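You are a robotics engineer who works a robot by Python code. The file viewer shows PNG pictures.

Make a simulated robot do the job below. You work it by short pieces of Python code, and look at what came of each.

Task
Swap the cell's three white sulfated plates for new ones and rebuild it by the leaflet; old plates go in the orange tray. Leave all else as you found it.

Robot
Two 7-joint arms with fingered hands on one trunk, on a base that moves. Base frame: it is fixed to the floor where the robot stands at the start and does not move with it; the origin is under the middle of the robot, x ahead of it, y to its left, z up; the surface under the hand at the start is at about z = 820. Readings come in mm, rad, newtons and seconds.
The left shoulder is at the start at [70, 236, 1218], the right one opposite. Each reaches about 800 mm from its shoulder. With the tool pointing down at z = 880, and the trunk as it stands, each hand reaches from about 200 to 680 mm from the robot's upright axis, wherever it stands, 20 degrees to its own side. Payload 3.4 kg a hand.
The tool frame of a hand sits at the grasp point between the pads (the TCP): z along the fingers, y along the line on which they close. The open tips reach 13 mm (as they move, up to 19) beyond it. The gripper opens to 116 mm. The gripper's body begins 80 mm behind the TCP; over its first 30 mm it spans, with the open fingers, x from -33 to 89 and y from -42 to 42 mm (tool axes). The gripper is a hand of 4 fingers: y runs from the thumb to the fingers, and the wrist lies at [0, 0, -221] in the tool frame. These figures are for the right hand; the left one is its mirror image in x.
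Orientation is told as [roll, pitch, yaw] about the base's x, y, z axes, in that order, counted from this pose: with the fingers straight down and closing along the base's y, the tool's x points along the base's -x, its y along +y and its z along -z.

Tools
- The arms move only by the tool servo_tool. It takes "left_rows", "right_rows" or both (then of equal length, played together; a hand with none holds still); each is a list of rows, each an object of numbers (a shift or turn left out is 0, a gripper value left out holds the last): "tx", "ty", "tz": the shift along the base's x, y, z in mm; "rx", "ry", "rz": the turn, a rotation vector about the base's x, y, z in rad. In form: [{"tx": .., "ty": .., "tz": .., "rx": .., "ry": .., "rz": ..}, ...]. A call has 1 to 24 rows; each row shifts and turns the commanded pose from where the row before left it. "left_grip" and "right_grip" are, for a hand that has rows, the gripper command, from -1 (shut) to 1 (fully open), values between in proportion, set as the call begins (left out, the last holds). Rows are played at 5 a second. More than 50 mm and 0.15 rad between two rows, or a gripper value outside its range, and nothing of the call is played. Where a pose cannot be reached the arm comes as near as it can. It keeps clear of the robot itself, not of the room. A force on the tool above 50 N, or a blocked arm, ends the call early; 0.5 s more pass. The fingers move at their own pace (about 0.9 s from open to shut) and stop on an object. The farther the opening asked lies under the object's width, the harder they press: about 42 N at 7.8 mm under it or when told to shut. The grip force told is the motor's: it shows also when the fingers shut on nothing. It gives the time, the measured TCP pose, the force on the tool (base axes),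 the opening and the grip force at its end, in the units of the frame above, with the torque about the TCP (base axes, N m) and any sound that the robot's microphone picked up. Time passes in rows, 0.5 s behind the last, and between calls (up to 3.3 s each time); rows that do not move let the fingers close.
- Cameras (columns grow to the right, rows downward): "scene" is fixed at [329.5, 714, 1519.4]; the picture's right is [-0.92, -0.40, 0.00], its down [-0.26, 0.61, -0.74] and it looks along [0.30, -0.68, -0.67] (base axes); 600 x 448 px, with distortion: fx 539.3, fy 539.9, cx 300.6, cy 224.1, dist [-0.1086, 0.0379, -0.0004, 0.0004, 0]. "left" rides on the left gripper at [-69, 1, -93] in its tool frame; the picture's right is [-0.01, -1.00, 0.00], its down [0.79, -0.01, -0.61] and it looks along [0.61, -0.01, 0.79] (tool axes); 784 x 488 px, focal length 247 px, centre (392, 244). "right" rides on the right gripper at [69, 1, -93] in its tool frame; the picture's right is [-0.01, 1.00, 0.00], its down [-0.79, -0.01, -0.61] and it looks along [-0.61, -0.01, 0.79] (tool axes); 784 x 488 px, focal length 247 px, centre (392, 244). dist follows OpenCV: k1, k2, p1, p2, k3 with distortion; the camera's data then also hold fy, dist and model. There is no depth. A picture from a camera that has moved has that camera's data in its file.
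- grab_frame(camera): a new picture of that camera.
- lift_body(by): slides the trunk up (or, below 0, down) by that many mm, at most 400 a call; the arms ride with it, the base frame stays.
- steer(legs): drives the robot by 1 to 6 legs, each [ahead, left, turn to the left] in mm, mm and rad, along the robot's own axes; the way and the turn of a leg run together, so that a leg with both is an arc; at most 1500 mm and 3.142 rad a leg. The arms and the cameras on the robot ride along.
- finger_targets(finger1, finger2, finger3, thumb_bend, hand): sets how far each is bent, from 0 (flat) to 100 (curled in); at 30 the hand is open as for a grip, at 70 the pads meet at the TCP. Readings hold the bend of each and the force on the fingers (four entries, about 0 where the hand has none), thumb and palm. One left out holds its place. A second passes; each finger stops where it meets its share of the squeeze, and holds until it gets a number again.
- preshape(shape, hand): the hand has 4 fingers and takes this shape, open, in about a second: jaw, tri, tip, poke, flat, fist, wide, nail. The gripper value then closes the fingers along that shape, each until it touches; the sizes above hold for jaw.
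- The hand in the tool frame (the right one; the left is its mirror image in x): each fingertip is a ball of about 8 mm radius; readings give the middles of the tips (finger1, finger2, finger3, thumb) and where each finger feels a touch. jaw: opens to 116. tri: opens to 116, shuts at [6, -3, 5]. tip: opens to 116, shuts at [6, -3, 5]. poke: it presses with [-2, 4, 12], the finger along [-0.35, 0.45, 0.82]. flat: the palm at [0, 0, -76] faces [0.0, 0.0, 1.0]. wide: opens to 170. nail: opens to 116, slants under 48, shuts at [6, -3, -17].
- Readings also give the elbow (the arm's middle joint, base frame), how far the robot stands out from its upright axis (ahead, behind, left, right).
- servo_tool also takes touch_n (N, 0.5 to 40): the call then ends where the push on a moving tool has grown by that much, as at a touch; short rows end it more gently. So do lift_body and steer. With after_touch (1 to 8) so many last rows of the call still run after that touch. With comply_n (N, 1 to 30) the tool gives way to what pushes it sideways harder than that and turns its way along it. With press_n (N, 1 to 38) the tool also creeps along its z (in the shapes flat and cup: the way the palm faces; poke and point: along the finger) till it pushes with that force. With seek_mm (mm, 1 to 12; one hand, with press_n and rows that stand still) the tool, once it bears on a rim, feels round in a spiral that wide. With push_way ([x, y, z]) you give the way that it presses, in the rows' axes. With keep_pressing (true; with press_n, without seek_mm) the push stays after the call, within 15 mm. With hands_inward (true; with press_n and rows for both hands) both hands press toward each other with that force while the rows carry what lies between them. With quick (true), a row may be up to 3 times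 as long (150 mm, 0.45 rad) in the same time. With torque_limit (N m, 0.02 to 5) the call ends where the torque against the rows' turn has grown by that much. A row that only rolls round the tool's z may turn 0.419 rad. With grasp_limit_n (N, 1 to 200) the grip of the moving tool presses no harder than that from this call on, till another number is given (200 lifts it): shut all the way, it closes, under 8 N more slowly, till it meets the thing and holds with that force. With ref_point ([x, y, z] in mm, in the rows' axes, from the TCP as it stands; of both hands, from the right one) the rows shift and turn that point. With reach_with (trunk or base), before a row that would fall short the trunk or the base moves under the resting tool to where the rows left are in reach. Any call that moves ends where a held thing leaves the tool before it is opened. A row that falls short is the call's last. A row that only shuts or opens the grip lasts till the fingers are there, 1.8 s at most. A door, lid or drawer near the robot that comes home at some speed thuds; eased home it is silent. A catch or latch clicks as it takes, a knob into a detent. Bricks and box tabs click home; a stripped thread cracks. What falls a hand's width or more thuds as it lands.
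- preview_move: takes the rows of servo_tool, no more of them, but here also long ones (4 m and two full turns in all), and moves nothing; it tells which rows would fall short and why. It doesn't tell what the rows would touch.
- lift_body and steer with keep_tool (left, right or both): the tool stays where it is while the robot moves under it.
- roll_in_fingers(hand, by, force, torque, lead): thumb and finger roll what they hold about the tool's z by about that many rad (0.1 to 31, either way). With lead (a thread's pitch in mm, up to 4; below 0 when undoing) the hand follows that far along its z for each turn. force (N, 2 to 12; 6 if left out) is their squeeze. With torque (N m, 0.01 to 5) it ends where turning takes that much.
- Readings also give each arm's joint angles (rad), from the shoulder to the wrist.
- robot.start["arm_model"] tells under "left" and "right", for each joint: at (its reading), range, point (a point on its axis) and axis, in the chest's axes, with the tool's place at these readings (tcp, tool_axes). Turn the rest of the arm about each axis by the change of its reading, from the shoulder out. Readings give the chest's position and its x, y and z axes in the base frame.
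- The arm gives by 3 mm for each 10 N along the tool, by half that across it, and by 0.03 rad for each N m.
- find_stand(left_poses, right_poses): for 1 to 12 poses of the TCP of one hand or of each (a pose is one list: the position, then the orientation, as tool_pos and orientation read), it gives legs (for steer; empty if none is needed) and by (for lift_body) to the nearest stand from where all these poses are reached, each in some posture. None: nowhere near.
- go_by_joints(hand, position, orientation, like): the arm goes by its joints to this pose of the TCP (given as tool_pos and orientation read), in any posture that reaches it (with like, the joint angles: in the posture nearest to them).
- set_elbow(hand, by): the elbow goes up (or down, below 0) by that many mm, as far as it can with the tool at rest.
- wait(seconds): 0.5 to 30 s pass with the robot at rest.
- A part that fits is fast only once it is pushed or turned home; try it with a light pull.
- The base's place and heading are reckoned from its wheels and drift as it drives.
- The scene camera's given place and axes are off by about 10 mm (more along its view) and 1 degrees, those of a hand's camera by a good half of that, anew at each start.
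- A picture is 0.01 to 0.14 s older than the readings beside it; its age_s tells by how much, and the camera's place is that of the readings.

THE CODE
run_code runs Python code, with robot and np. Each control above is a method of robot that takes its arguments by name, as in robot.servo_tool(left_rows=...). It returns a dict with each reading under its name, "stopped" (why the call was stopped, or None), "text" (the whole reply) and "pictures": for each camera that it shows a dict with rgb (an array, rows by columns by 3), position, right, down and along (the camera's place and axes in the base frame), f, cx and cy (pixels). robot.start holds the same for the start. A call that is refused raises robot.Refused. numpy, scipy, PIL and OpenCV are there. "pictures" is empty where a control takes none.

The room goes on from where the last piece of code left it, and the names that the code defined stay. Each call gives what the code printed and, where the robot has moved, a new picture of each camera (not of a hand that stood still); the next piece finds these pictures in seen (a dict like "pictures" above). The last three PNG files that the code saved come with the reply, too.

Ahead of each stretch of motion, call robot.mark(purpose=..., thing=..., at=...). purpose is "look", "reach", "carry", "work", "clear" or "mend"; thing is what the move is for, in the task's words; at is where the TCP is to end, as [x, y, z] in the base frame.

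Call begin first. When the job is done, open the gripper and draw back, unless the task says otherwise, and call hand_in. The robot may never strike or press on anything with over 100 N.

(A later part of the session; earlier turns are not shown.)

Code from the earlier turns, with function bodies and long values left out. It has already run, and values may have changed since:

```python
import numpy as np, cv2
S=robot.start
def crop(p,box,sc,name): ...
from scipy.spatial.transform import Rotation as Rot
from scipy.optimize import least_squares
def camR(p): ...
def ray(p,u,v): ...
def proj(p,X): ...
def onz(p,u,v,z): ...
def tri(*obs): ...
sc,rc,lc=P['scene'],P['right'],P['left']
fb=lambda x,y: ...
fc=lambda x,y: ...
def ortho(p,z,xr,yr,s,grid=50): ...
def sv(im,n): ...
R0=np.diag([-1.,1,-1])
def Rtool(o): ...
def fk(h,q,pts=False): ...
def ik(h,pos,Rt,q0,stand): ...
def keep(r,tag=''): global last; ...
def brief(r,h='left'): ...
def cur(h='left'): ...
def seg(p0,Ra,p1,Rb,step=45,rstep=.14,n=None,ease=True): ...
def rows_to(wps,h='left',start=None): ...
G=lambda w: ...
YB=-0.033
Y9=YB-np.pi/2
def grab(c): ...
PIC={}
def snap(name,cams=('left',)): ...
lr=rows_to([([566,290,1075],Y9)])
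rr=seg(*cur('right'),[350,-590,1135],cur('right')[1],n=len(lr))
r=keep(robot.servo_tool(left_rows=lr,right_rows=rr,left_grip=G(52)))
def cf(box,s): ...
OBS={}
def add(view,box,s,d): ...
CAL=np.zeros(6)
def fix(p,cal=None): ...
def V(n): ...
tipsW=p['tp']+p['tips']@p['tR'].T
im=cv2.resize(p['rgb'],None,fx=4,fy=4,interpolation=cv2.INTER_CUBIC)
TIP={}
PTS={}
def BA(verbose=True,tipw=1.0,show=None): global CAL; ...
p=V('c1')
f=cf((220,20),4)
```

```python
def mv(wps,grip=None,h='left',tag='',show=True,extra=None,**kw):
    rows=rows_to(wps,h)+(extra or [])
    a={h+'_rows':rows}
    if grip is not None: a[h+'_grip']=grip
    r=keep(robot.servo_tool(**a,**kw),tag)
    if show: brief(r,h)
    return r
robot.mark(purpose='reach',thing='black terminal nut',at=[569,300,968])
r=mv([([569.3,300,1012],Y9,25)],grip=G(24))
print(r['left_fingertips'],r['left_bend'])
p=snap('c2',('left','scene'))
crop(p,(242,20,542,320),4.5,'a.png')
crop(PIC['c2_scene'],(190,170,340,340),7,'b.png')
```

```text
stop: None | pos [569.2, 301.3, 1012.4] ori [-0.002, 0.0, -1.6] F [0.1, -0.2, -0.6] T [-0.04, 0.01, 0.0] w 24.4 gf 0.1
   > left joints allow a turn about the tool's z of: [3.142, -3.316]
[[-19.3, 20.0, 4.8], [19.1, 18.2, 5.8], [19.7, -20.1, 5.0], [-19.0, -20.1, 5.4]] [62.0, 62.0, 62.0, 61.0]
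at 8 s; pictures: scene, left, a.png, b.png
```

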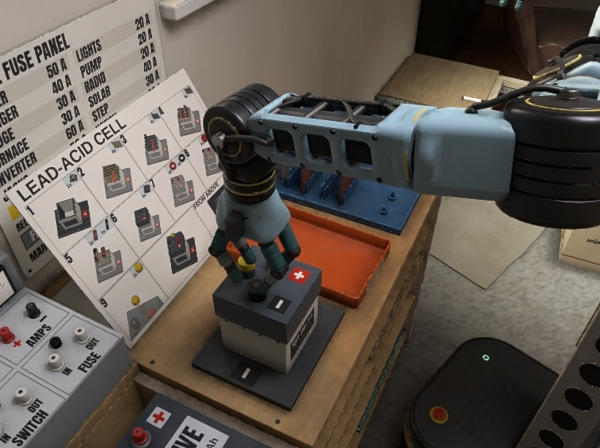

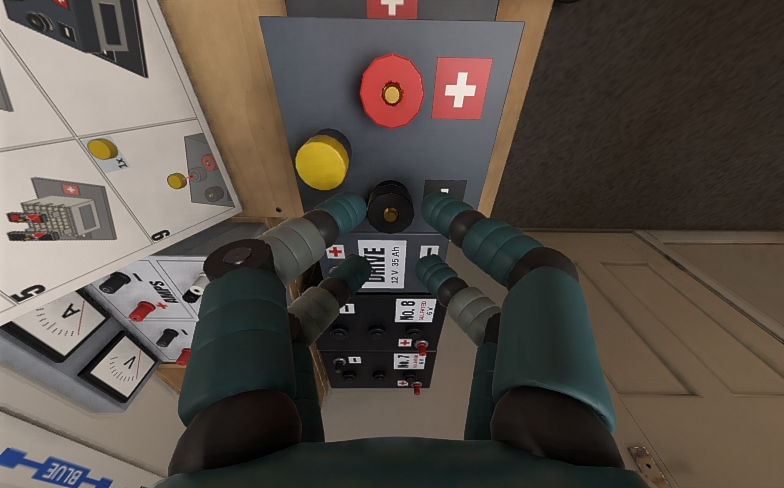

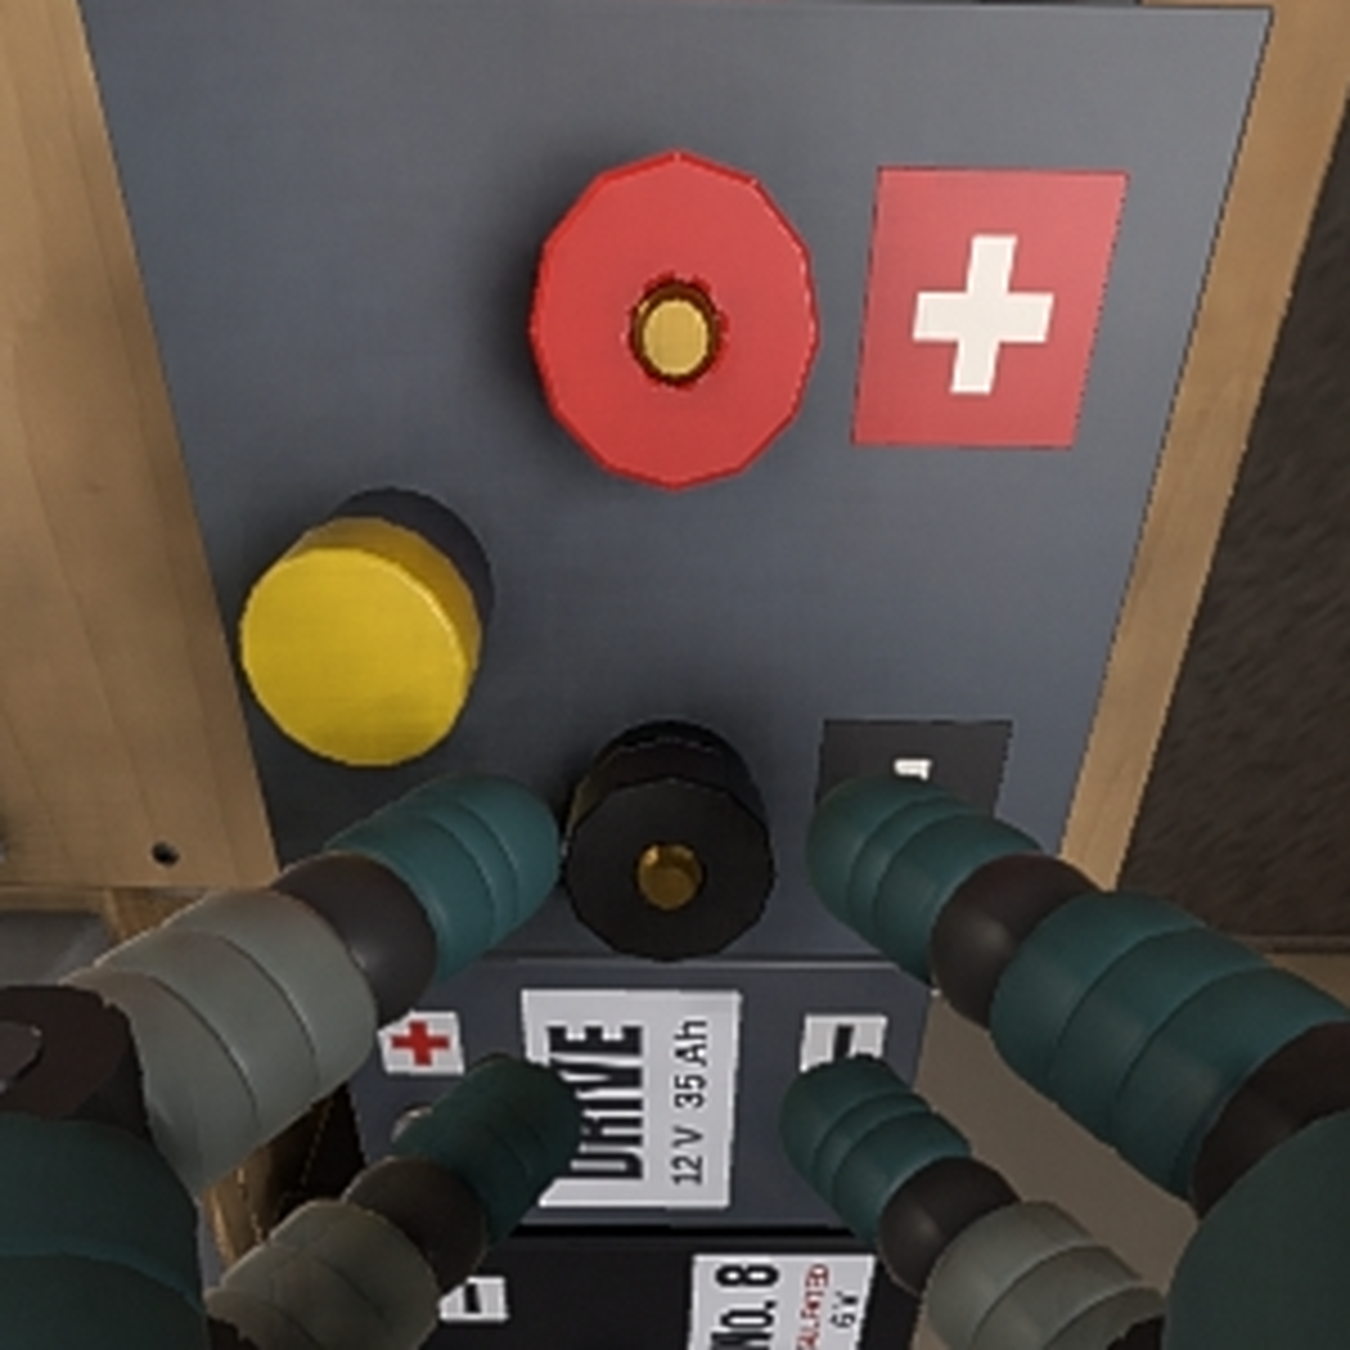

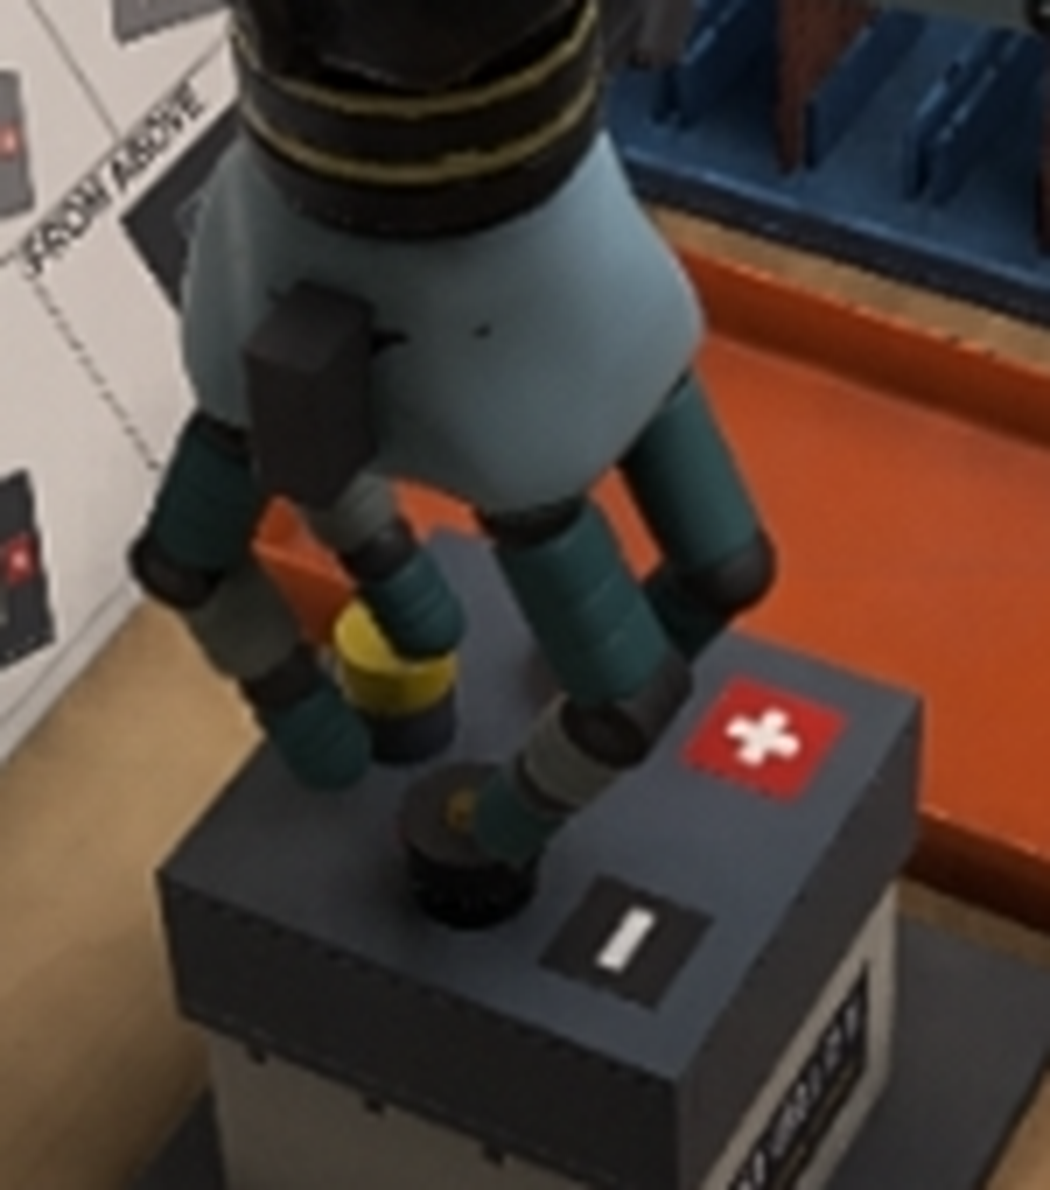

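```python
add('c2',(242,20),4.5,{'lid_fr':(1273,8),'plus_lid':(983,316),'rpost':(674,338),'bpost':(670,880),'cap':(355,657),'pl_c1':(1129,173),'pl_c2':(1072,449),'pl_c3':(852,444),'pl_c4':(880,167),'screw2':(165,854),'mi_c1':(1013,722),'mi_c4':(823,720),
 'rn_t':(677,152),'rn_r':(818,331),'rn_b':(674,491),'rn_l':(529,326)})
add('c1',(220,20),4,{'pl_c3':(788,393),'pl_c4':(798,229),'mi_c1':(900,574),'mi_c4':(777,573),'rn_t':(677,225),'rn_r':(761,329),'rn_b':(675,423),'rn_l':(591,327)})
f=cf((242,20),4.5)
TIP['c2']=[([-19,20,5.3],f(560-81,774+81)),([-19,-20,5.3],f(806+81,776+81)),([19,19.3,5.3],f(583-66,1053+66)),([19,-20,5.3],f(779+66,1055+66))]
BA()
crop(p,(240,0,540,60),4.5,'a.png')
```

```text
CAL [-1.08 -4.82 -2.46] [ 0.24 -0.2  -0.1 ] sd [0.45 0.43 0.82] [0.16 0.17 0.2 ]
[('c1', '[-19, 33.8, 5.3]', array([1.1, 0.5])), ('c1', '[-19, -33.8, 5.3]', array([1.1, 0.8])), ('c1', '[19, 33.8, 5.3]', array([0.8, 1.9])), ('c1', '[19, -33.8, 5.3]', array([-0.3,  2.3])), ('c2', '[-19, 20, 5.3]', array([ 0.1, -3.4])), ('c2', '[-19, -20, 5.3]', array([-1.7, -3.1])), ('c2', '[19, 19.3, 5.3]', array([-0.2, -0.1])), ('c2', '[19, -20, 5.3]', array([-0.9, -0.1]))]
bpost [570.  299.6 983.8] [0.4 1.5 2.4]
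cap [602.3 268.3 989.8] [0.5 0.8 1.7]
lid_br [624.4 213.1 959.9] [0.6 0.6 1.6]
lid_fr [509.7 217.2 961.2] [0.7 0.8 1.6]
mi_c1 [523.3 288.8 962.6] [1.2 1.9 4.2]
mi_c4 [549.  288.  962.5] [0.8 2.4 5.9]
pb_c1 [586.5 208.3 835.5] [0.8 0.9 2.7]
pb_c2 [546.8 209.7 836.6] [0.9 1.  2.8]
pl_c1 [521.  229.7 962.2] [0.7 0.8 1.7]
pl_c2 [521.2 255.7 960.2] [1.3 1.1 4.2]
pl_c3 [547.8 254.1 962.9] [1.  1.6 7.5]
pl_c4 [546.9 228.6 963.3] [0.8 0.7 4.5]
plus_base [566.2 193.8 834.8] [0.9 0.9 2.6]
plus_lid [533.8 242.1 960.2] [0.6 0.8 2.1]
rn_b [568.4 252.3 992.4] [ 0.4  4.  18.3]
rn_l [581.9 239.9 981.4] [1.1 1.2 9.5]
rn_r [553.9 241.4 977.1] [0.7 1.  6.4]
rn_t [567.5 227.1 970.7] [0.5 0.7 5.2]
rpost [568.2 241.4 978.9] [ 0.4  1.5 11.5]
screw2 [717.3 383.4 823.7] [1.2 1.7 3.1]
at 8 s; pictures: a.png
```

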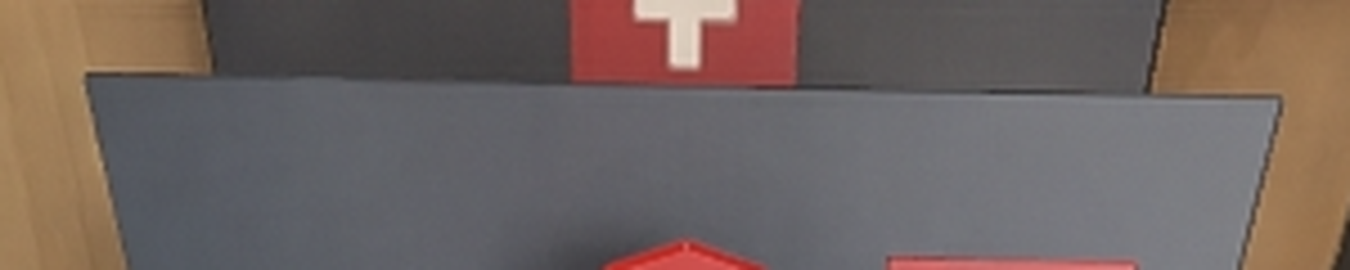

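```python
add('c2',(240,0),4.5,{'lid_br':(86,73)})
CMD=[np.array([569.1,300.7,1012.5]),Rtool([0,0,-1.602])]
def apply_rows(p,R,rows):
    for w in rows:
        p=p+np.array([w.get('tx',0),w.get('ty',0),w.get('tz',0)]); R=Rot.from_rotvec([w.get('rx',0),w.get('ry',0),w.get('rz',0)]).as_matrix()@R
    return p,R
def fuse(al):
    p,R=cur(); dp=p-CMD[0]; dv=Rot.from_matrix(R@CMD[1].T).as_rotvec()
    CMD[0]=CMD[0]+al*dp; CMD[1]=Rot.from_rotvec(al*dv).as_matrix()@CMD[1]; return dp,dv
def run(rows,grip=None,tag='',show=True,al=.25,**kw):
    a={'left_rows':rows}
    if grip is not None: a['left_grip']=grip
    r=keep(robot.servo_tool(**a,**kw),tag)
    CMD[:]=apply_rows(*CMD,rows)
    free=np.linalg.norm(r['left_wrist_force'][:2])<2 and abs(r['left_wrist_force'][2])<4
    dp,dv=fuse(1. if (r['stopped'] or 'press_n' in kw or 'comply_n' in kw) else (al if free else 0))
    if np.linalg.norm(dp)>6: fuse(1.)
    if show: brief(r); print('      meas-cmd',dp.round(1),dv.round(3),'| tips',r['left_fingertips'],'ff',r['left_finger forces'])
    return r
def mv(wps,grip=None,extra=None,**kw): return run(rows_to(wps,start=CMD)+(extra or []),grip,**kw)
def tcp_for(pt,yaw,tx=-19,tz=5.2):
    return np.array(pt,float)-Rtool([0,0,yaw])@np.array([tx,0,tz])
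Y18=YB-np.pi
t=tcp_for([602.3,268.3,1012],Y18); print(t)
robot.mark(purpose='reach',thing='yellow vent cap',at=[621,268,989])
r=mv([(t,Y18)],grip=G(38))
p=snap('c3',('left','scene'))
crop(p,(242,0,542,300),4.5,'a.png')
```

```text
[ 621.29  267.67 1017.2 ]
stop: None | pos [619.7, 268.8, 1017.4] ori [-0.005, -0.002, 3.112] F [0.0, 0.5, 0.6] T [0.02, -0.02, -0.04] w 37.8 gf 0.1
   > left joints allow a turn about the tool's z of: [1.571, -4.189]
      meas-cmd [-1.6  1.1  0.2] [0.01 0.   0.  ] | tips [[-18.5, 27.5, 5.0], [18.9, 26.9, 4.8], [19.4, -27.5, 5.1], [-18.6, -26.6, 5.4]] ff [0.0, 0.0, 0.0, 0.0, 0.0, 0.1]
at 11 s; pictures: scene, left, a.png
```

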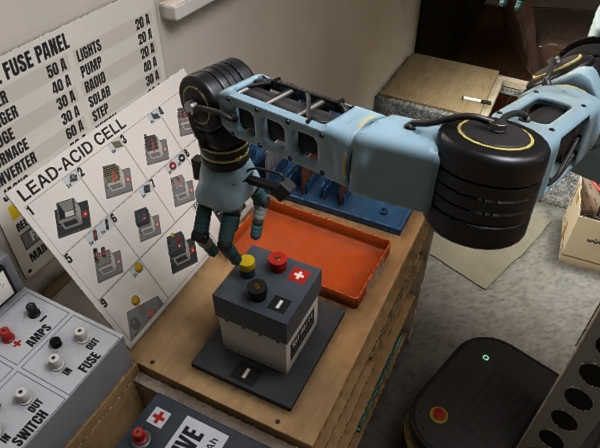

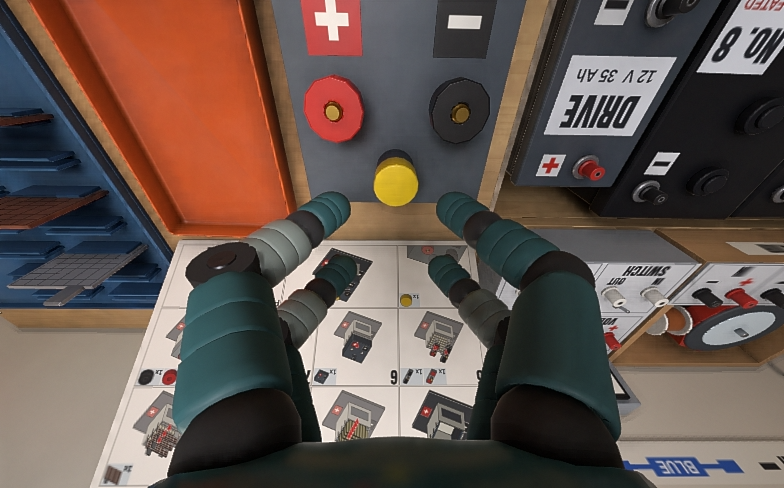

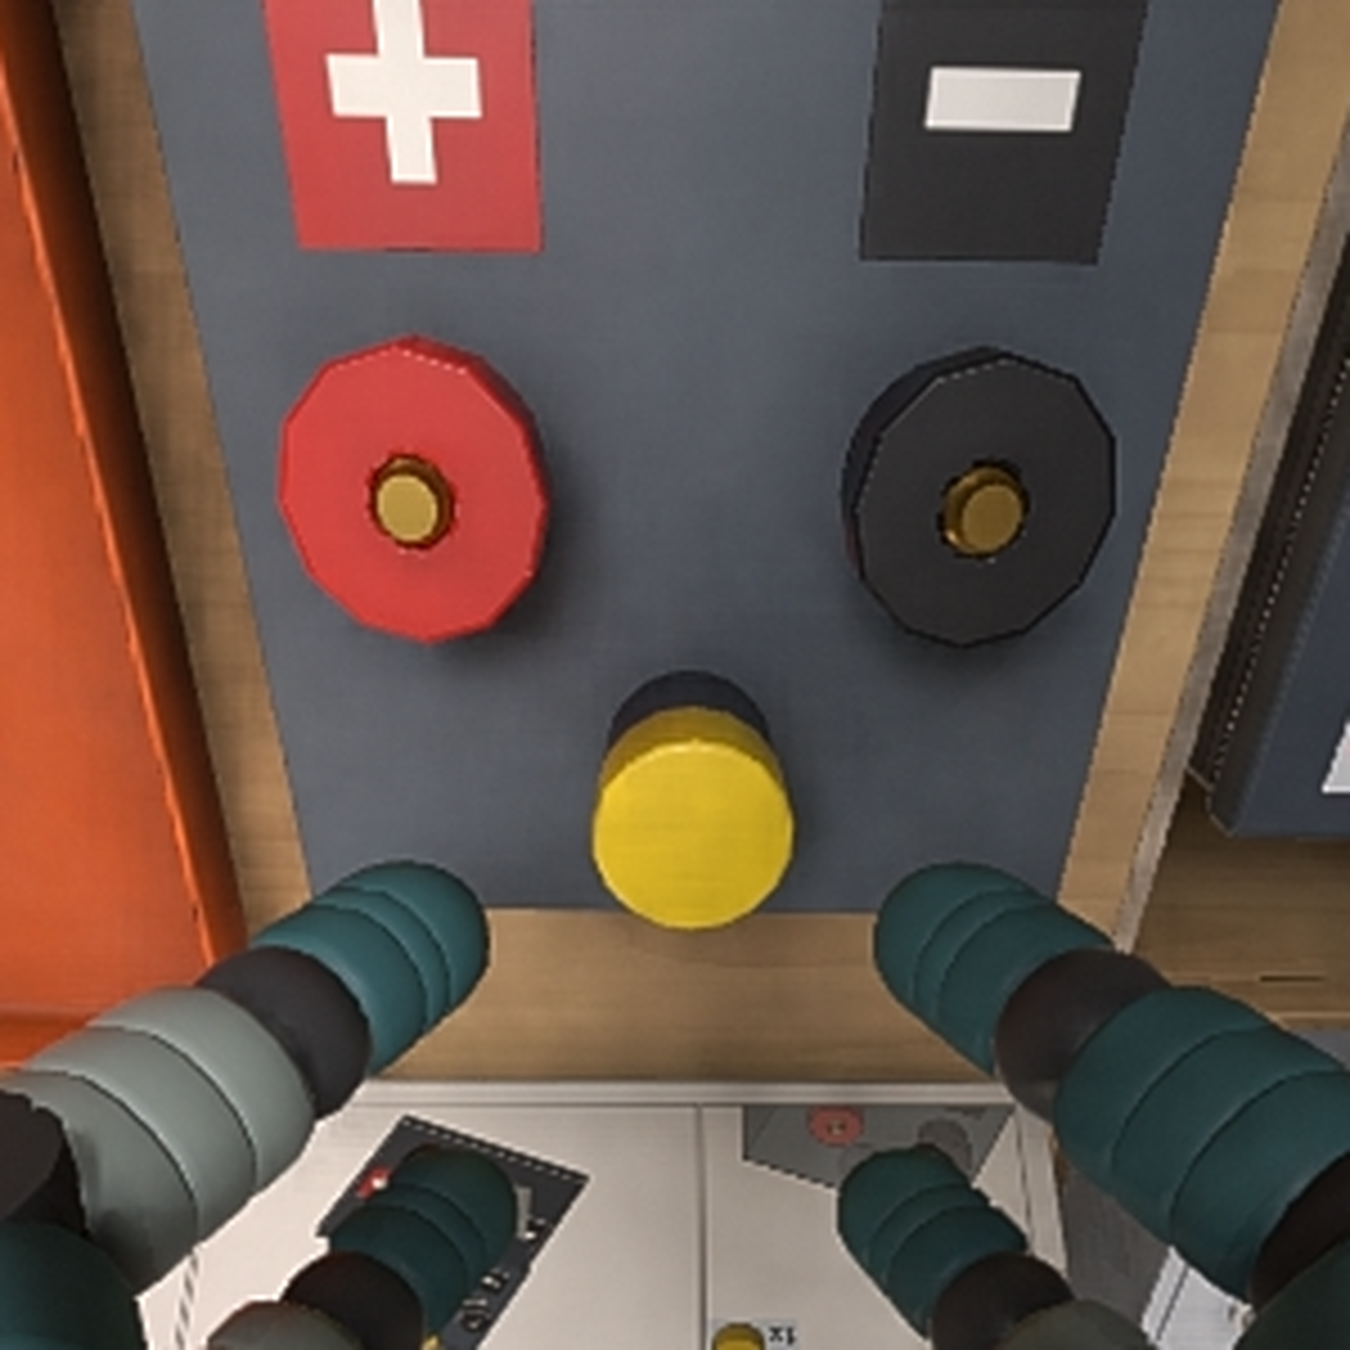

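```python
add('c3',(242,0),4.5,{'plus_lid':(405,86),'minus':(1002,98),'rpost':(407,506),'bpost':(991,515),'cap':(693,836),'pl_c3':(543,253),'pl_c4':(299,248),'mi_c4':(861,259),
 'rn_l':(424,644),'rn_t':(279,492)})
f=cf((242,0),4.5)
TIP['c3']=[([-19,27.1,5.2],f(489-78,861+78)),([-19,-27.1,5.2],f(874+78,862+78)),([19,27.1,5.2],f(520-64,1146+64)),([19,-27.1,5.2],f(837+64,1147+64))]
BA(tipw=.6)
p=V('c3')
for z in (PTS['cap'][2],): print('cap dia',onz(p,*f(592,828),z),onz(p,*f(795,828),z))
# heights of cap bottom / neck bottom along the near side
def zat(p,uv,xy):
    o,d=ray(p,*uv); t=(np.array(xy)-o[:2])@d[:2]/(d[:2]@d[:2]); return o+t*d
c=PTS['cap']
print(zat(p,f(693,742),c[:2]+[-11,0]),zat(p,f(691,707),c[:2]+[-11,0]),zat(p,f(689,671),c[:2]+[-11,0]))
print(CMD[0],last['left_tool_pos'])
```

```text
CAL [ 0.29 -4.4  -1.51] [ 0.25  0.03 -0.16] sd [0.47 0.45 0.74] [0.15 0.17 0.18]
[('drive', 'plus_lid', array([-1. , -0.3])), ('c1', '[-19, 33.8, 5.3]', array([-1.6, -0.7])), ('c1', '[-19, -33.8, 5.3]', array([-0.3, -0.6])), ('c1', '[19, 33.8, 5.3]', array([-1.1,  1.3])), ('c1', '[19, -33.8, 5.3]', array([-1.4,  1.6])), ('c2', '[-19, 20, 5.3]', array([-2.4, -4.6])), ('c2', '[-19, -20, 5.3]', array([-3.4, -4.5])), ('c2', '[19, 19.3, 5.3]', array([-2. , -0.7])), ('c2', '[19, -20, 5.3]', array([-2.1, -0.7])), ('c3', '[-19, 27.1, 5.2]', array([ 1.3, -0.2])), ('c3', '[-19, -27.1, 5.2]', array([2.7, 0.4])), ('c3', '[19, 27.1, 5.2]', array([0.9, 1.7])), ('c3', '[19, -27.1, 5.2]', array([2.4, 2. ]))]
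bpost [569.3 301.4 981.5] [0.4 0.6 1.5]
cap [601.8 270.  986.6] [0.4 0.4 1.2]
lid_br [623.8 213.7 958.9] [0.5 0.4 1.3]
lid_fr [508.4 218.3 959.7] [0.6 0.6 1.4]
mi_c1 [522.3 290.1 961. ] [1.2 1.7 4.2]
mi_c4 [548.1 289.1 961.2] [0.4 0.6 1.8]
minus [535.6 302.2 960.7] [0.6 1.  3.1]
pb_c1 [585.8 209.1 833.9] [0.7 0.7 2.5]
pb_c2 [546.  210.6 835. ] [0.8 0.8 2.6]
pl_c1 [519.8 230.7 960.8] [0.6 0.5 1.5]
pl_c2 [520.2 256.8 959. ] [1.2 0.9 4.1]
pl_c3 [546.8 255.3 961.1] [0.4 0.4 1.6]
pl_c4 [545.8 229.6 961.3] [0.4 0.5 1.6]
plus_base [565.4 194.6 833.2] [0.7 0.8 2.4]
plus_lid [533.2 242.9 960.6] [0.5 0.5 1.5]
rn_b [567.4 253.3 991.1] [ 0.4  3.9 18. ]
rn_l [580.8 240.7 980.9] [0.4 0.4 1.3]
rn_r [553.  242.1 977.5] [0.7 0.9 6.3]
rn_t [566.2 227.7 978.6] [0.4 0.4 1.4]
rpost [567.  241.7 983.1] [0.3 0.4 1.3]
screw2 [717.6 384.3 822.4] [1.1 1.6 2.9]
cap dia [599.96 258.21 986.59] [600.54 281.96 986.59]
[590.84 270.19 984.46] [590.84 270.13 972.4 ] [590.84 270.07 957.92]
[ 620.89  267.95 1017.25] [619.7, 268.8, 1017.4]
at 11 s; pictures: none, as the robot has not moved
```

```python
g=robot.grab_frame(camera='left'); print(g.keys()); print(g['text'])
Rt0=Rtool(S['left_orientation']); MO=Rt0.T@(lc['position']-np.array(S['left_tool_pos'])); MR=camR(lc)@Rt0
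print(MO,MR.round(4).tolist())
def tool_of(p):
    R=MR.T@camR(p); R=R.T
    return p['position']-R@MO,R
def rpy(R): return Rot.from_matrix(R@R0).as_euler('xyz')
np.set_printoptions(precision=3)
for n in ('drive','c1','c2','c3'):
    t,R=tool_of(PIC[n]); print(n,t,PIC[n]['tp'],rpy(R),rpy(PIC[n]['tR']))
print(tool_of(g['pictures']['left'])[0],tool_of(last['pictures']['left'])[0],tool_of(seen['left'])[0])
```

```text
dict_keys(['stopped', 'text', 'taken', 'pictures'])
taken
[-69.1    1.21 -93.4 ] [[-0.0096, -1.0, 0.0014], [0.7948, -0.0085, -0.6068], [0.6068, -0.0047, 0.7948]]
drive [ 575.625   25.558 1198.206] [ 575.2   24.6 1198. ] [-0.004  0.    -0.344] [-0.002  0.    -0.344]
c1 [ 565.582  289.655 1073.17 ] [ 566.2  289.3 1074.3] [ 0.002 -0.    -1.608] [ 0.003  0.    -1.608]
c2 [ 567.909  302.382 1012.977] [ 569.2  301.3 1012.4] [-0.003 -0.    -1.599] [-0.002  0.    -1.6  ]
c3 [ 619.668  268.076 1017.067] [ 619.7  268.8 1017.4] [-0.004 -0.001  3.112] [-0.005 -0.002  3.112]
Traceback (most recent call last):
  File "code15", line 12, in <module>
    print(tool_of(g['pictures']['left'])[0],tool_of(last['pictures']['left'])[0],tool_of(seen['left'])[0])
                                                    ~~~~~~~~~~~~~~~~^^^^^^^^
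KeyError: 'left'
at 11 s; pictures: none, as the robot has not moved
```

```python
MO=np.array([-69.,1.0,-93.2])
for n in ('drive','c1','c2','c3'):
    PIC[n]['rd']=(PIC[n]['tp'],PIC[n]['tR']); PIC[n]['tp'],PIC[n]['tR']=tool_of(PIC[n])
def snap(name,cams=('left',)):
    for c in cams:
        p=dict(grab(c))
        if c=='left':
            p['rd']=cur(); p['tp'],p['tR']=tool_of(p); p['tips']=np.array(last['left_fingertips']); p['cmd']=(CMD[0].copy(),CMD[1].copy())
        PIC[name+('' if c=='left' else '_'+c)]=p
    return PIC.get(name)
print(tool_of(g['pictures']['left'])[0],tool_of(seen['left'])[0])
np.set_printoptions(precision=2)
BA(tipw=1)
def intool(n,uv,z):
    p=V(n); X=onz(p,*uv,z); return X,p['tR'].T@(X-p['tp'])
print(intool('c3',OBS['c3']['cap'],PTS['cap'][2]))
p=V('c3');c=PTS['cap']
print(zat(p,f(693,742),c[:2]+[-11.5,0]),zat(p,f(691,707),c[:2]+[-12,0]),zat(p,f(689,671),c[:2]+[-11,0]))
```

```text
[ 619.562  267.865 1017.268] [ 619.562  267.865 1017.268]
CAL [ 0.27 -4.45 -1.89] [ 0.31  0.02 -0.19] sd [0.4  0.37 0.53] [0.14 0.16 0.16]
[('c1', '[-19, 33.8, 5.3]', array([ 0.2, -1.3])), ('c1', '[-19, -33.8, 5.3]', array([-0.2, -1.2])), ('c1', '[19, 33.8, 5.3]', array([0.2, 0.1])), ('c1', '[19, -33.8, 5.3]', array([-1.2,  0.5])), ('c2', '[-19, 20, 5.3]', array([ 0.2, -1.9])), ('c2', '[-19, -20, 5.3]', array([-1.1, -1.8])), ('c2', '[19, 19.3, 5.3]', array([0.2, 1.4])), ('c2', '[19, -20, 5.3]', array([-0.2,  1.2])), ('c3', '[-19, 27.1, 5.2]', array([-0.7, -0.5])), ('c3', '[-19, -27.1, 5.2]', array([ 0.3, -0.1])), ('c3', '[19, 27.1, 5.2]', array([-0.7,  1.2])), ('c3', '[19, -27.1, 5.2]', array([0.5, 1.4]))]
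bpost [569.2 301.4 981.6] [0.3 0.6 1.4]
cap [601.8 270.  986.7] [0.4 0.4 1.1]
lid_br [623.7 213.7 959. ] [0.5 0.4 1.2]
lid_fr [508.4 218.3 960. ] [0.6 0.5 1.4]
mi_c1 [522.2 290.1 961.3] [1.2 1.7 4.2]
mi_c4 [548.  289.1 961.4] [0.4 0.6 1.8]
minus [535.5 302.3 960.9] [0.5 1.  3.1]
pb_c1 [585.7 209.1 833.9] [0.7 0.7 2.4]
pb_c2 [545.8 210.7 835. ] [0.8 0.8 2.6]
pl_c1 [519.7 230.7 961.1] [0.6 0.5 1.5]
pl_c2 [520.1 256.8 959.3] [1.2 0.9 4.1]
pl_c3 [546.7 255.3 961.3] [0.4 0.4 1.6]
pl_c4 [545.7 229.6 961.5] [0.4 0.4 1.5]
plus_base [565.2 194.7 833.2] [0.7 0.7 2.4]
plus_lid [533.1 242.9 960.7] [0.4 0.4 1.4]
rn_b [567.3 253.3 991.2] [ 0.4  4.  18. ]
rn_l [580.8 240.6 981. ] [0.3 0.3 1.3]
rn_r [552.9 242.1 977.7] [0.7 0.8 6.3]
rn_t [566.1 227.7 978.7] [0.3 0.4 1.4]
rpost [566.9 241.6 983.1] [0.3 0.4 1.2]
screw2 [717.5 384.4 822.6] [1.1 1.6 2.8]
(array([601.2 , 270.04, 986.72]), array([-18.4 ,  -1.49,  30.56]))
[590.32 270.21 985.84] [589.82 270.14 975.44] [590.82 270.12 957.93]
at 11 s; pictures: none, as the robot has not moved
```

```python
def rel(dt_tool=None,d=None,step=12):
    d=np.zeros(3) if d is None else np.array(d,float)
    if dt_tool is not None: d=d+CMD[1]@np.array(dt_tool,float)
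    return (CMD[0]+d,None,step)
Z=lambda n:[{'tz':0.} for _ in range(n)]
r=mv([rel([0.6,-1.5,10]),rel([0.6,-1.5,30.5],step=10)],touch_n=6)
r=run(Z(1),grip=-1,grasp_limit_n=24)
CAPG=(CMD[0].copy(),CMD[1].copy())
snap('capg')
robot.mark(purpose='work',thing='yellow vent cap (pull off)',at=list(CMD[0]+[0,0,20]))
r=mv([rel(d=[0,0,12],step=2)],touch_n=9)
p=snap('cap1',('left','scene'))
crop(PIC['capg'],(292,90,492,290),5,'a.png');crop(p,(292,90,492,290),5,'b.png');crop(PIC['cap1_scene'],(190,200,340,340),7,'c.png')
```

```text
stop: None | pos [620.1, 267.4, 989.3] ori [-0.003, -0.002, 3.114] F [0.4, 0.0, 0.4] T [0.03, -0.01, -0.01] w 37.8 gf 0.0
   > left joints allow a turn about the tool's z of: [1.571, -4.189]
      meas-cmd [-1.4 -2.1  2.5] [0.   0.   0.01] | tips [[-18.5, 27.5, 5.0], [18.9, 26.9, 4.8], [19.4, -27.5, 5.1], [-18.6, -26.6, 5.4]] ff [0.1, 0.1, 0.0, 0.0, 0.0, 0.0]
stop: None | pos [620.1, 267.8, 989.5] ori [-0.003, -0.001, 3.114] F [-0.3, 0.1, 0.2] T [-0.01, 0.02, 0.0] w 15.1 gf 0.9
   > left joints allow a turn about the tool's z of: [1.571, -4.189]
      meas-cmd [-1.1 -1.2  2.1] [0. 0. 0.] | tips [[-18.5, 19.0, 5.3], [19.1, 9.3, 5.1], [18.8, -8.2, 4.7], [-17.9, -19.9, 5.2]] ff [0.1, 0.0, 0.0, 0.0, 0.2, 0.0]
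stop: None | pos [621.7, 268.9, 998.8] ori [-0.003, -0.001, 3.114] F [-0.9, 0.2, 0.0] T [0.0, -0.02, 0.0] w 13.5 gf 24.3
   > left joints allow a turn about the tool's z of: [1.571, -4.189]
   > heard: pop
      meas-cmd [ 0.8  0.2 -1.1] [0. 0. 0.] | tips [[-18.8, 15.9, 3.1], [18.2, 4.6, 4.2], [19.1, -4.6, 4.0], [-19.0, -16.7, 3.0]] ff [23.0, 0.0, 0.1, 0.0, 23.0, 0.0]
at 16 s; pictures: scene, left, a.png, b.png, c.png
```

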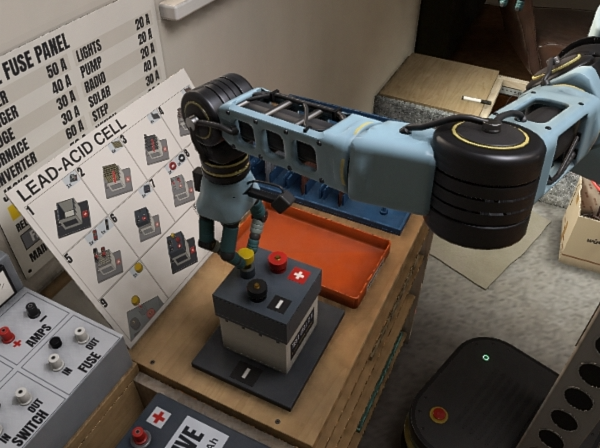

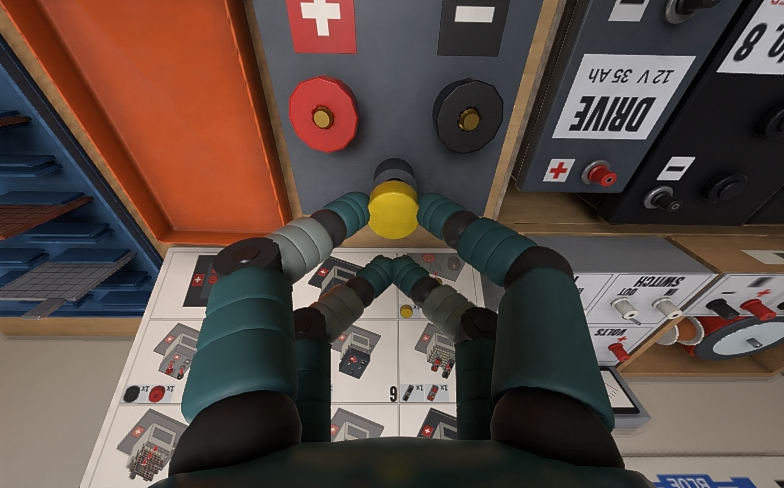

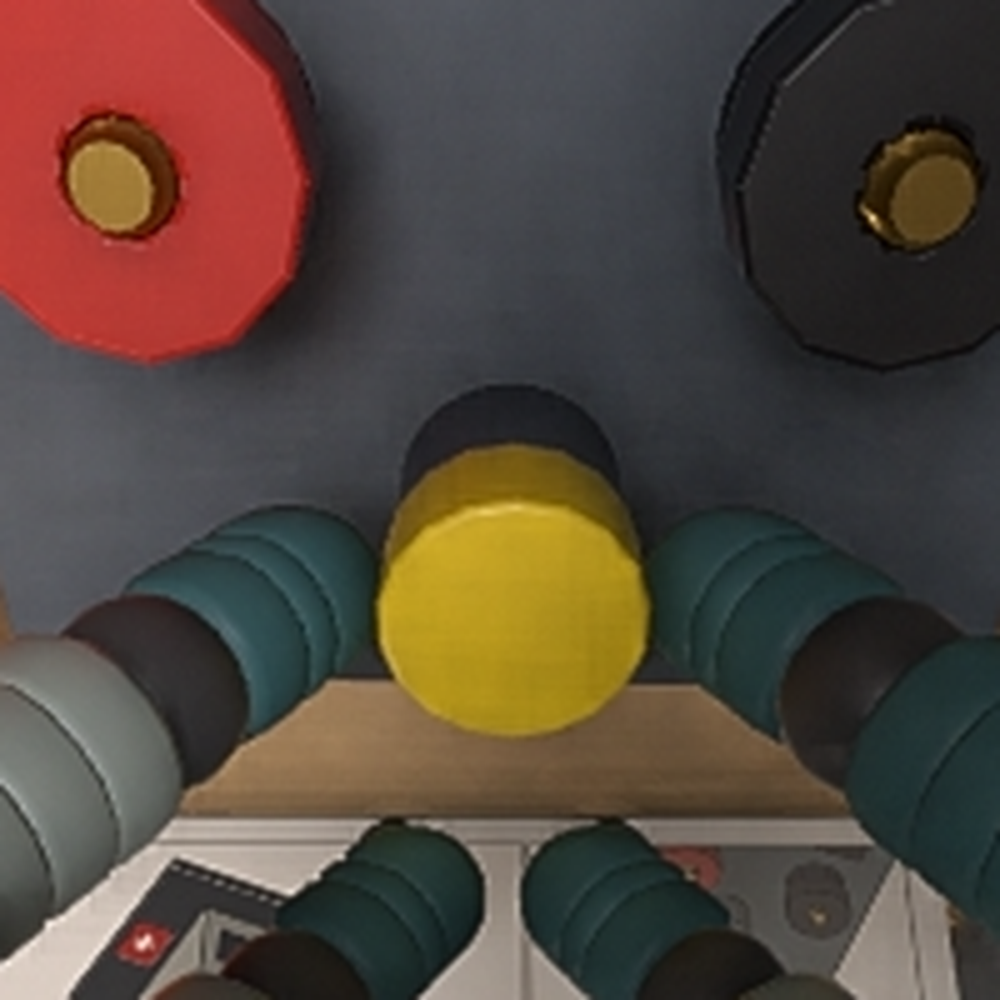

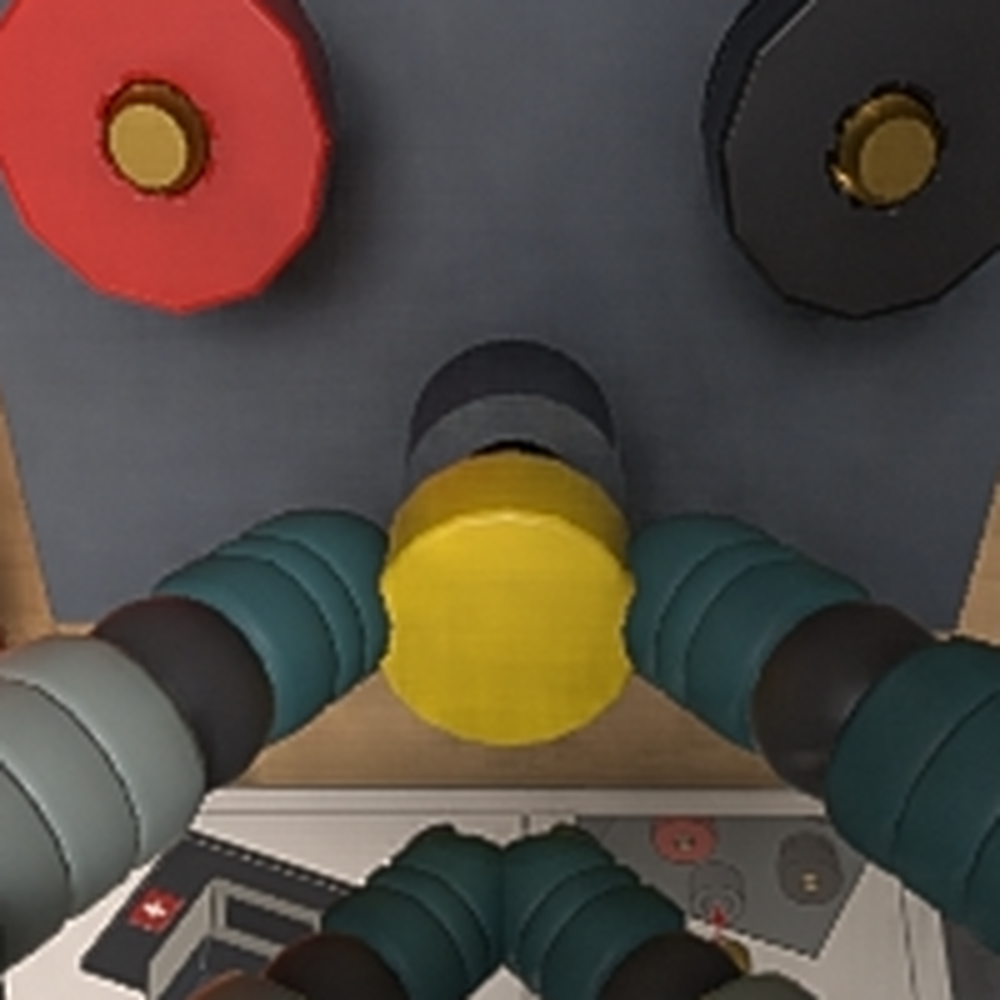

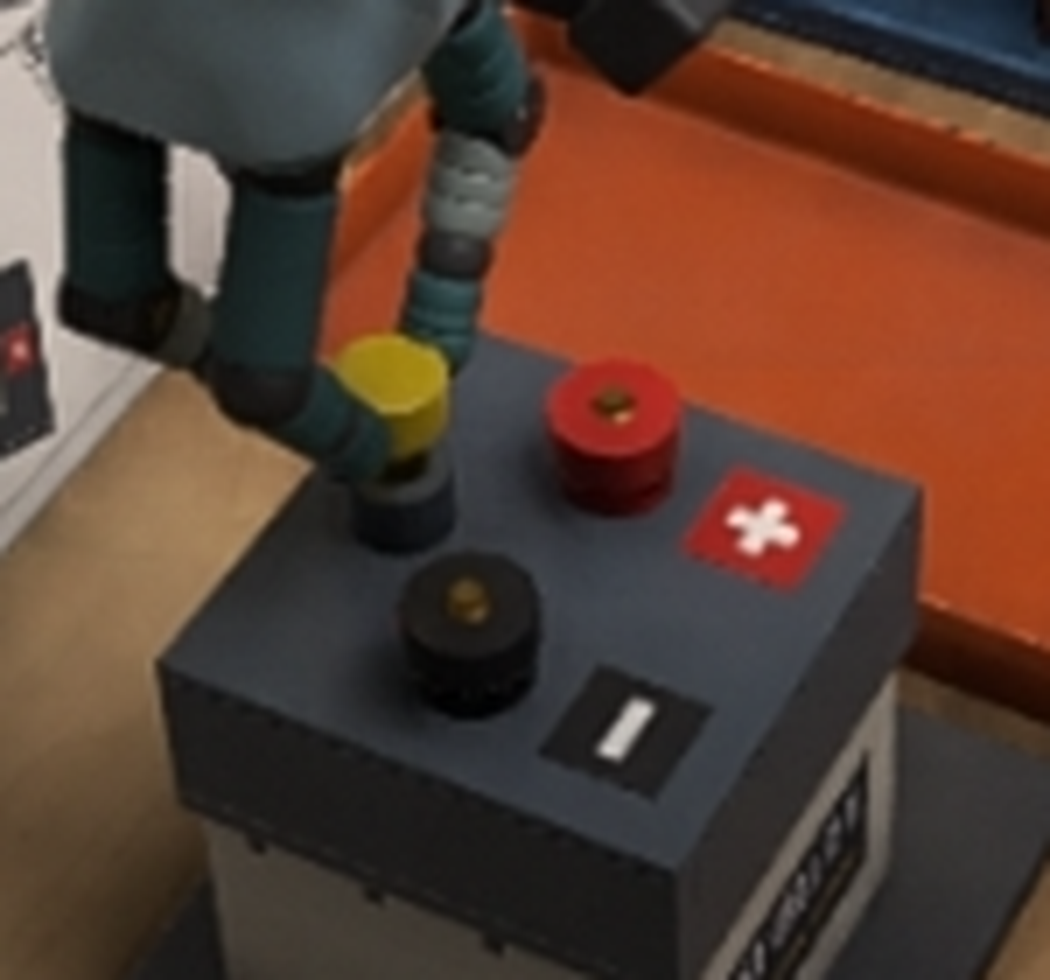

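```python
from scipy.spatial.transform import Slerp
def asR(o,R): return R if o is None else (Rtool([0,0,o]) if np.isscalar(o) else (np.array(o) if np.ndim(o)==2 else Rtool(o)))
def flow(wps,start=None,rad=30,vmax=47,acc=16,v0=10,v1=8,wmax=.142):
    p,R=start if start is not None else CMD
    Ps=[np.array(p,float)];Rs=[R]
    for w in wps: Ps.append(np.array(w[0],float)); Rs.append(asR(w[1],Rs[-1]))
    L=np.array([max(np.linalg.norm(b-a),1e-3) for a,b in zip(Ps,Ps[1:])]); s=np.r_[0,np.cumsum(L)]
    sl=Slerp(s,Rot.from_matrix(np.array(Rs))); ss=np.linspace(0,s[-1],1500)
    X=np.stack([np.interp(ss,s,[q[i] for q in Ps]) for i in range(3)],1)
    for i in range(1,len(Ps)-1):
        r_=min(rad,L[i-1]*.5,L[i]*.5); m=np.abs(ss-s[i])<r_; t=((ss[m]-s[i]+r_)/(2*r_))[:,None]
        a=Ps[i]+(Ps[i-1]-Ps[i])/L[i-1]*r_; b=Ps[i]+(Ps[i+1]-Ps[i])/L[i]*r_
        X[m]=(1-t)**2*a+2*t*(1-t)*Ps[i]+t*t*b
    RR=sl(np.clip(ss,0,s[-1])); ds=np.linalg.norm(np.diff(X,axis=0),axis=1); da=(RR[1:]*RR[:-1].inv()).magnitude()
    c=np.cumsum(ds); v=np.minimum(vmax,np.minimum(np.sqrt(v0**2+2*acc*c),np.sqrt(v1**2+2*acc*(c[-1]-c))))
    T=np.r_[0,np.cumsum(np.maximum(ds/v,da/wmax))]; n=int(np.ceil(T[-1])); tt=np.linspace(0,T[-1],n+1)
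    sk=np.interp(tt,T,ss); Xk=np.stack([np.interp(sk,ss,X[:,i]) for i in range(3)],1); Rk=sl(np.clip(sk,0,s[-1]))
    dv=(Rk[1:]*Rk[:-1].inv()).as_rotvec(); dp=np.diff(Xk,axis=0)
    return [dict(zip(('tx','ty','tz','rx','ry','rz'),map(float,np.r_[a,b]))) for a,b in zip(dp,dv)]
def go(wps,grip=None,extra=None,fk_={},**kw):
    rows=flow(wps,**fk_)+(extra or [])
    pv=robot.preview_move(left_rows=rows[:24])['text']
    if not pv.startswith('every row'): print('PREVIEW',pv); return None
    while len(rows)>24:
        r=run(rows[:24],grip,**kw); rows=rows[24:]; grip=None
        if r['stopped']: return r
    return run(rows,grip,**kw)
robot.mark(purpose='carry',thing='yellow vent cap (to the bench behind the cell)',at=[703,221,842])
r=go([(CMD[0]+[0,0,25],None),([700,222,1012],Y9-.35),([703,221,880],Y9)])
p=snap('cap2',('left','scene'))
crop(p,(242,0,542,300),4,'a.png');crop(PIC['cap2_scene'],(150,200,290,340),7,'b.png')
```

```text
stop: None | pos [701.9, 220.2, 879.2] ori [-0.002, 0.004, -1.611] F [-0.1, -0.5, -0.3] T [0.03, -0.02, -0.03] w 13.4 gf 24.6
   > left joints allow a turn about the tool's z of: [3.142, -2.618]
      meas-cmd [-1.1 -0.8 -0.8] [ 0.    0.   -0.01] | tips [[-18.8, 15.9, 3.1], [18.2, 4.6, 4.2], [19.1, -4.6, 4.0], [-19.0, -16.7, 3.0]] ff [22.1, 0.0, 0.0, 0.0, 22.2, 0.1]
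at 19 s; pictures: scene, left, a.png, b.png
```

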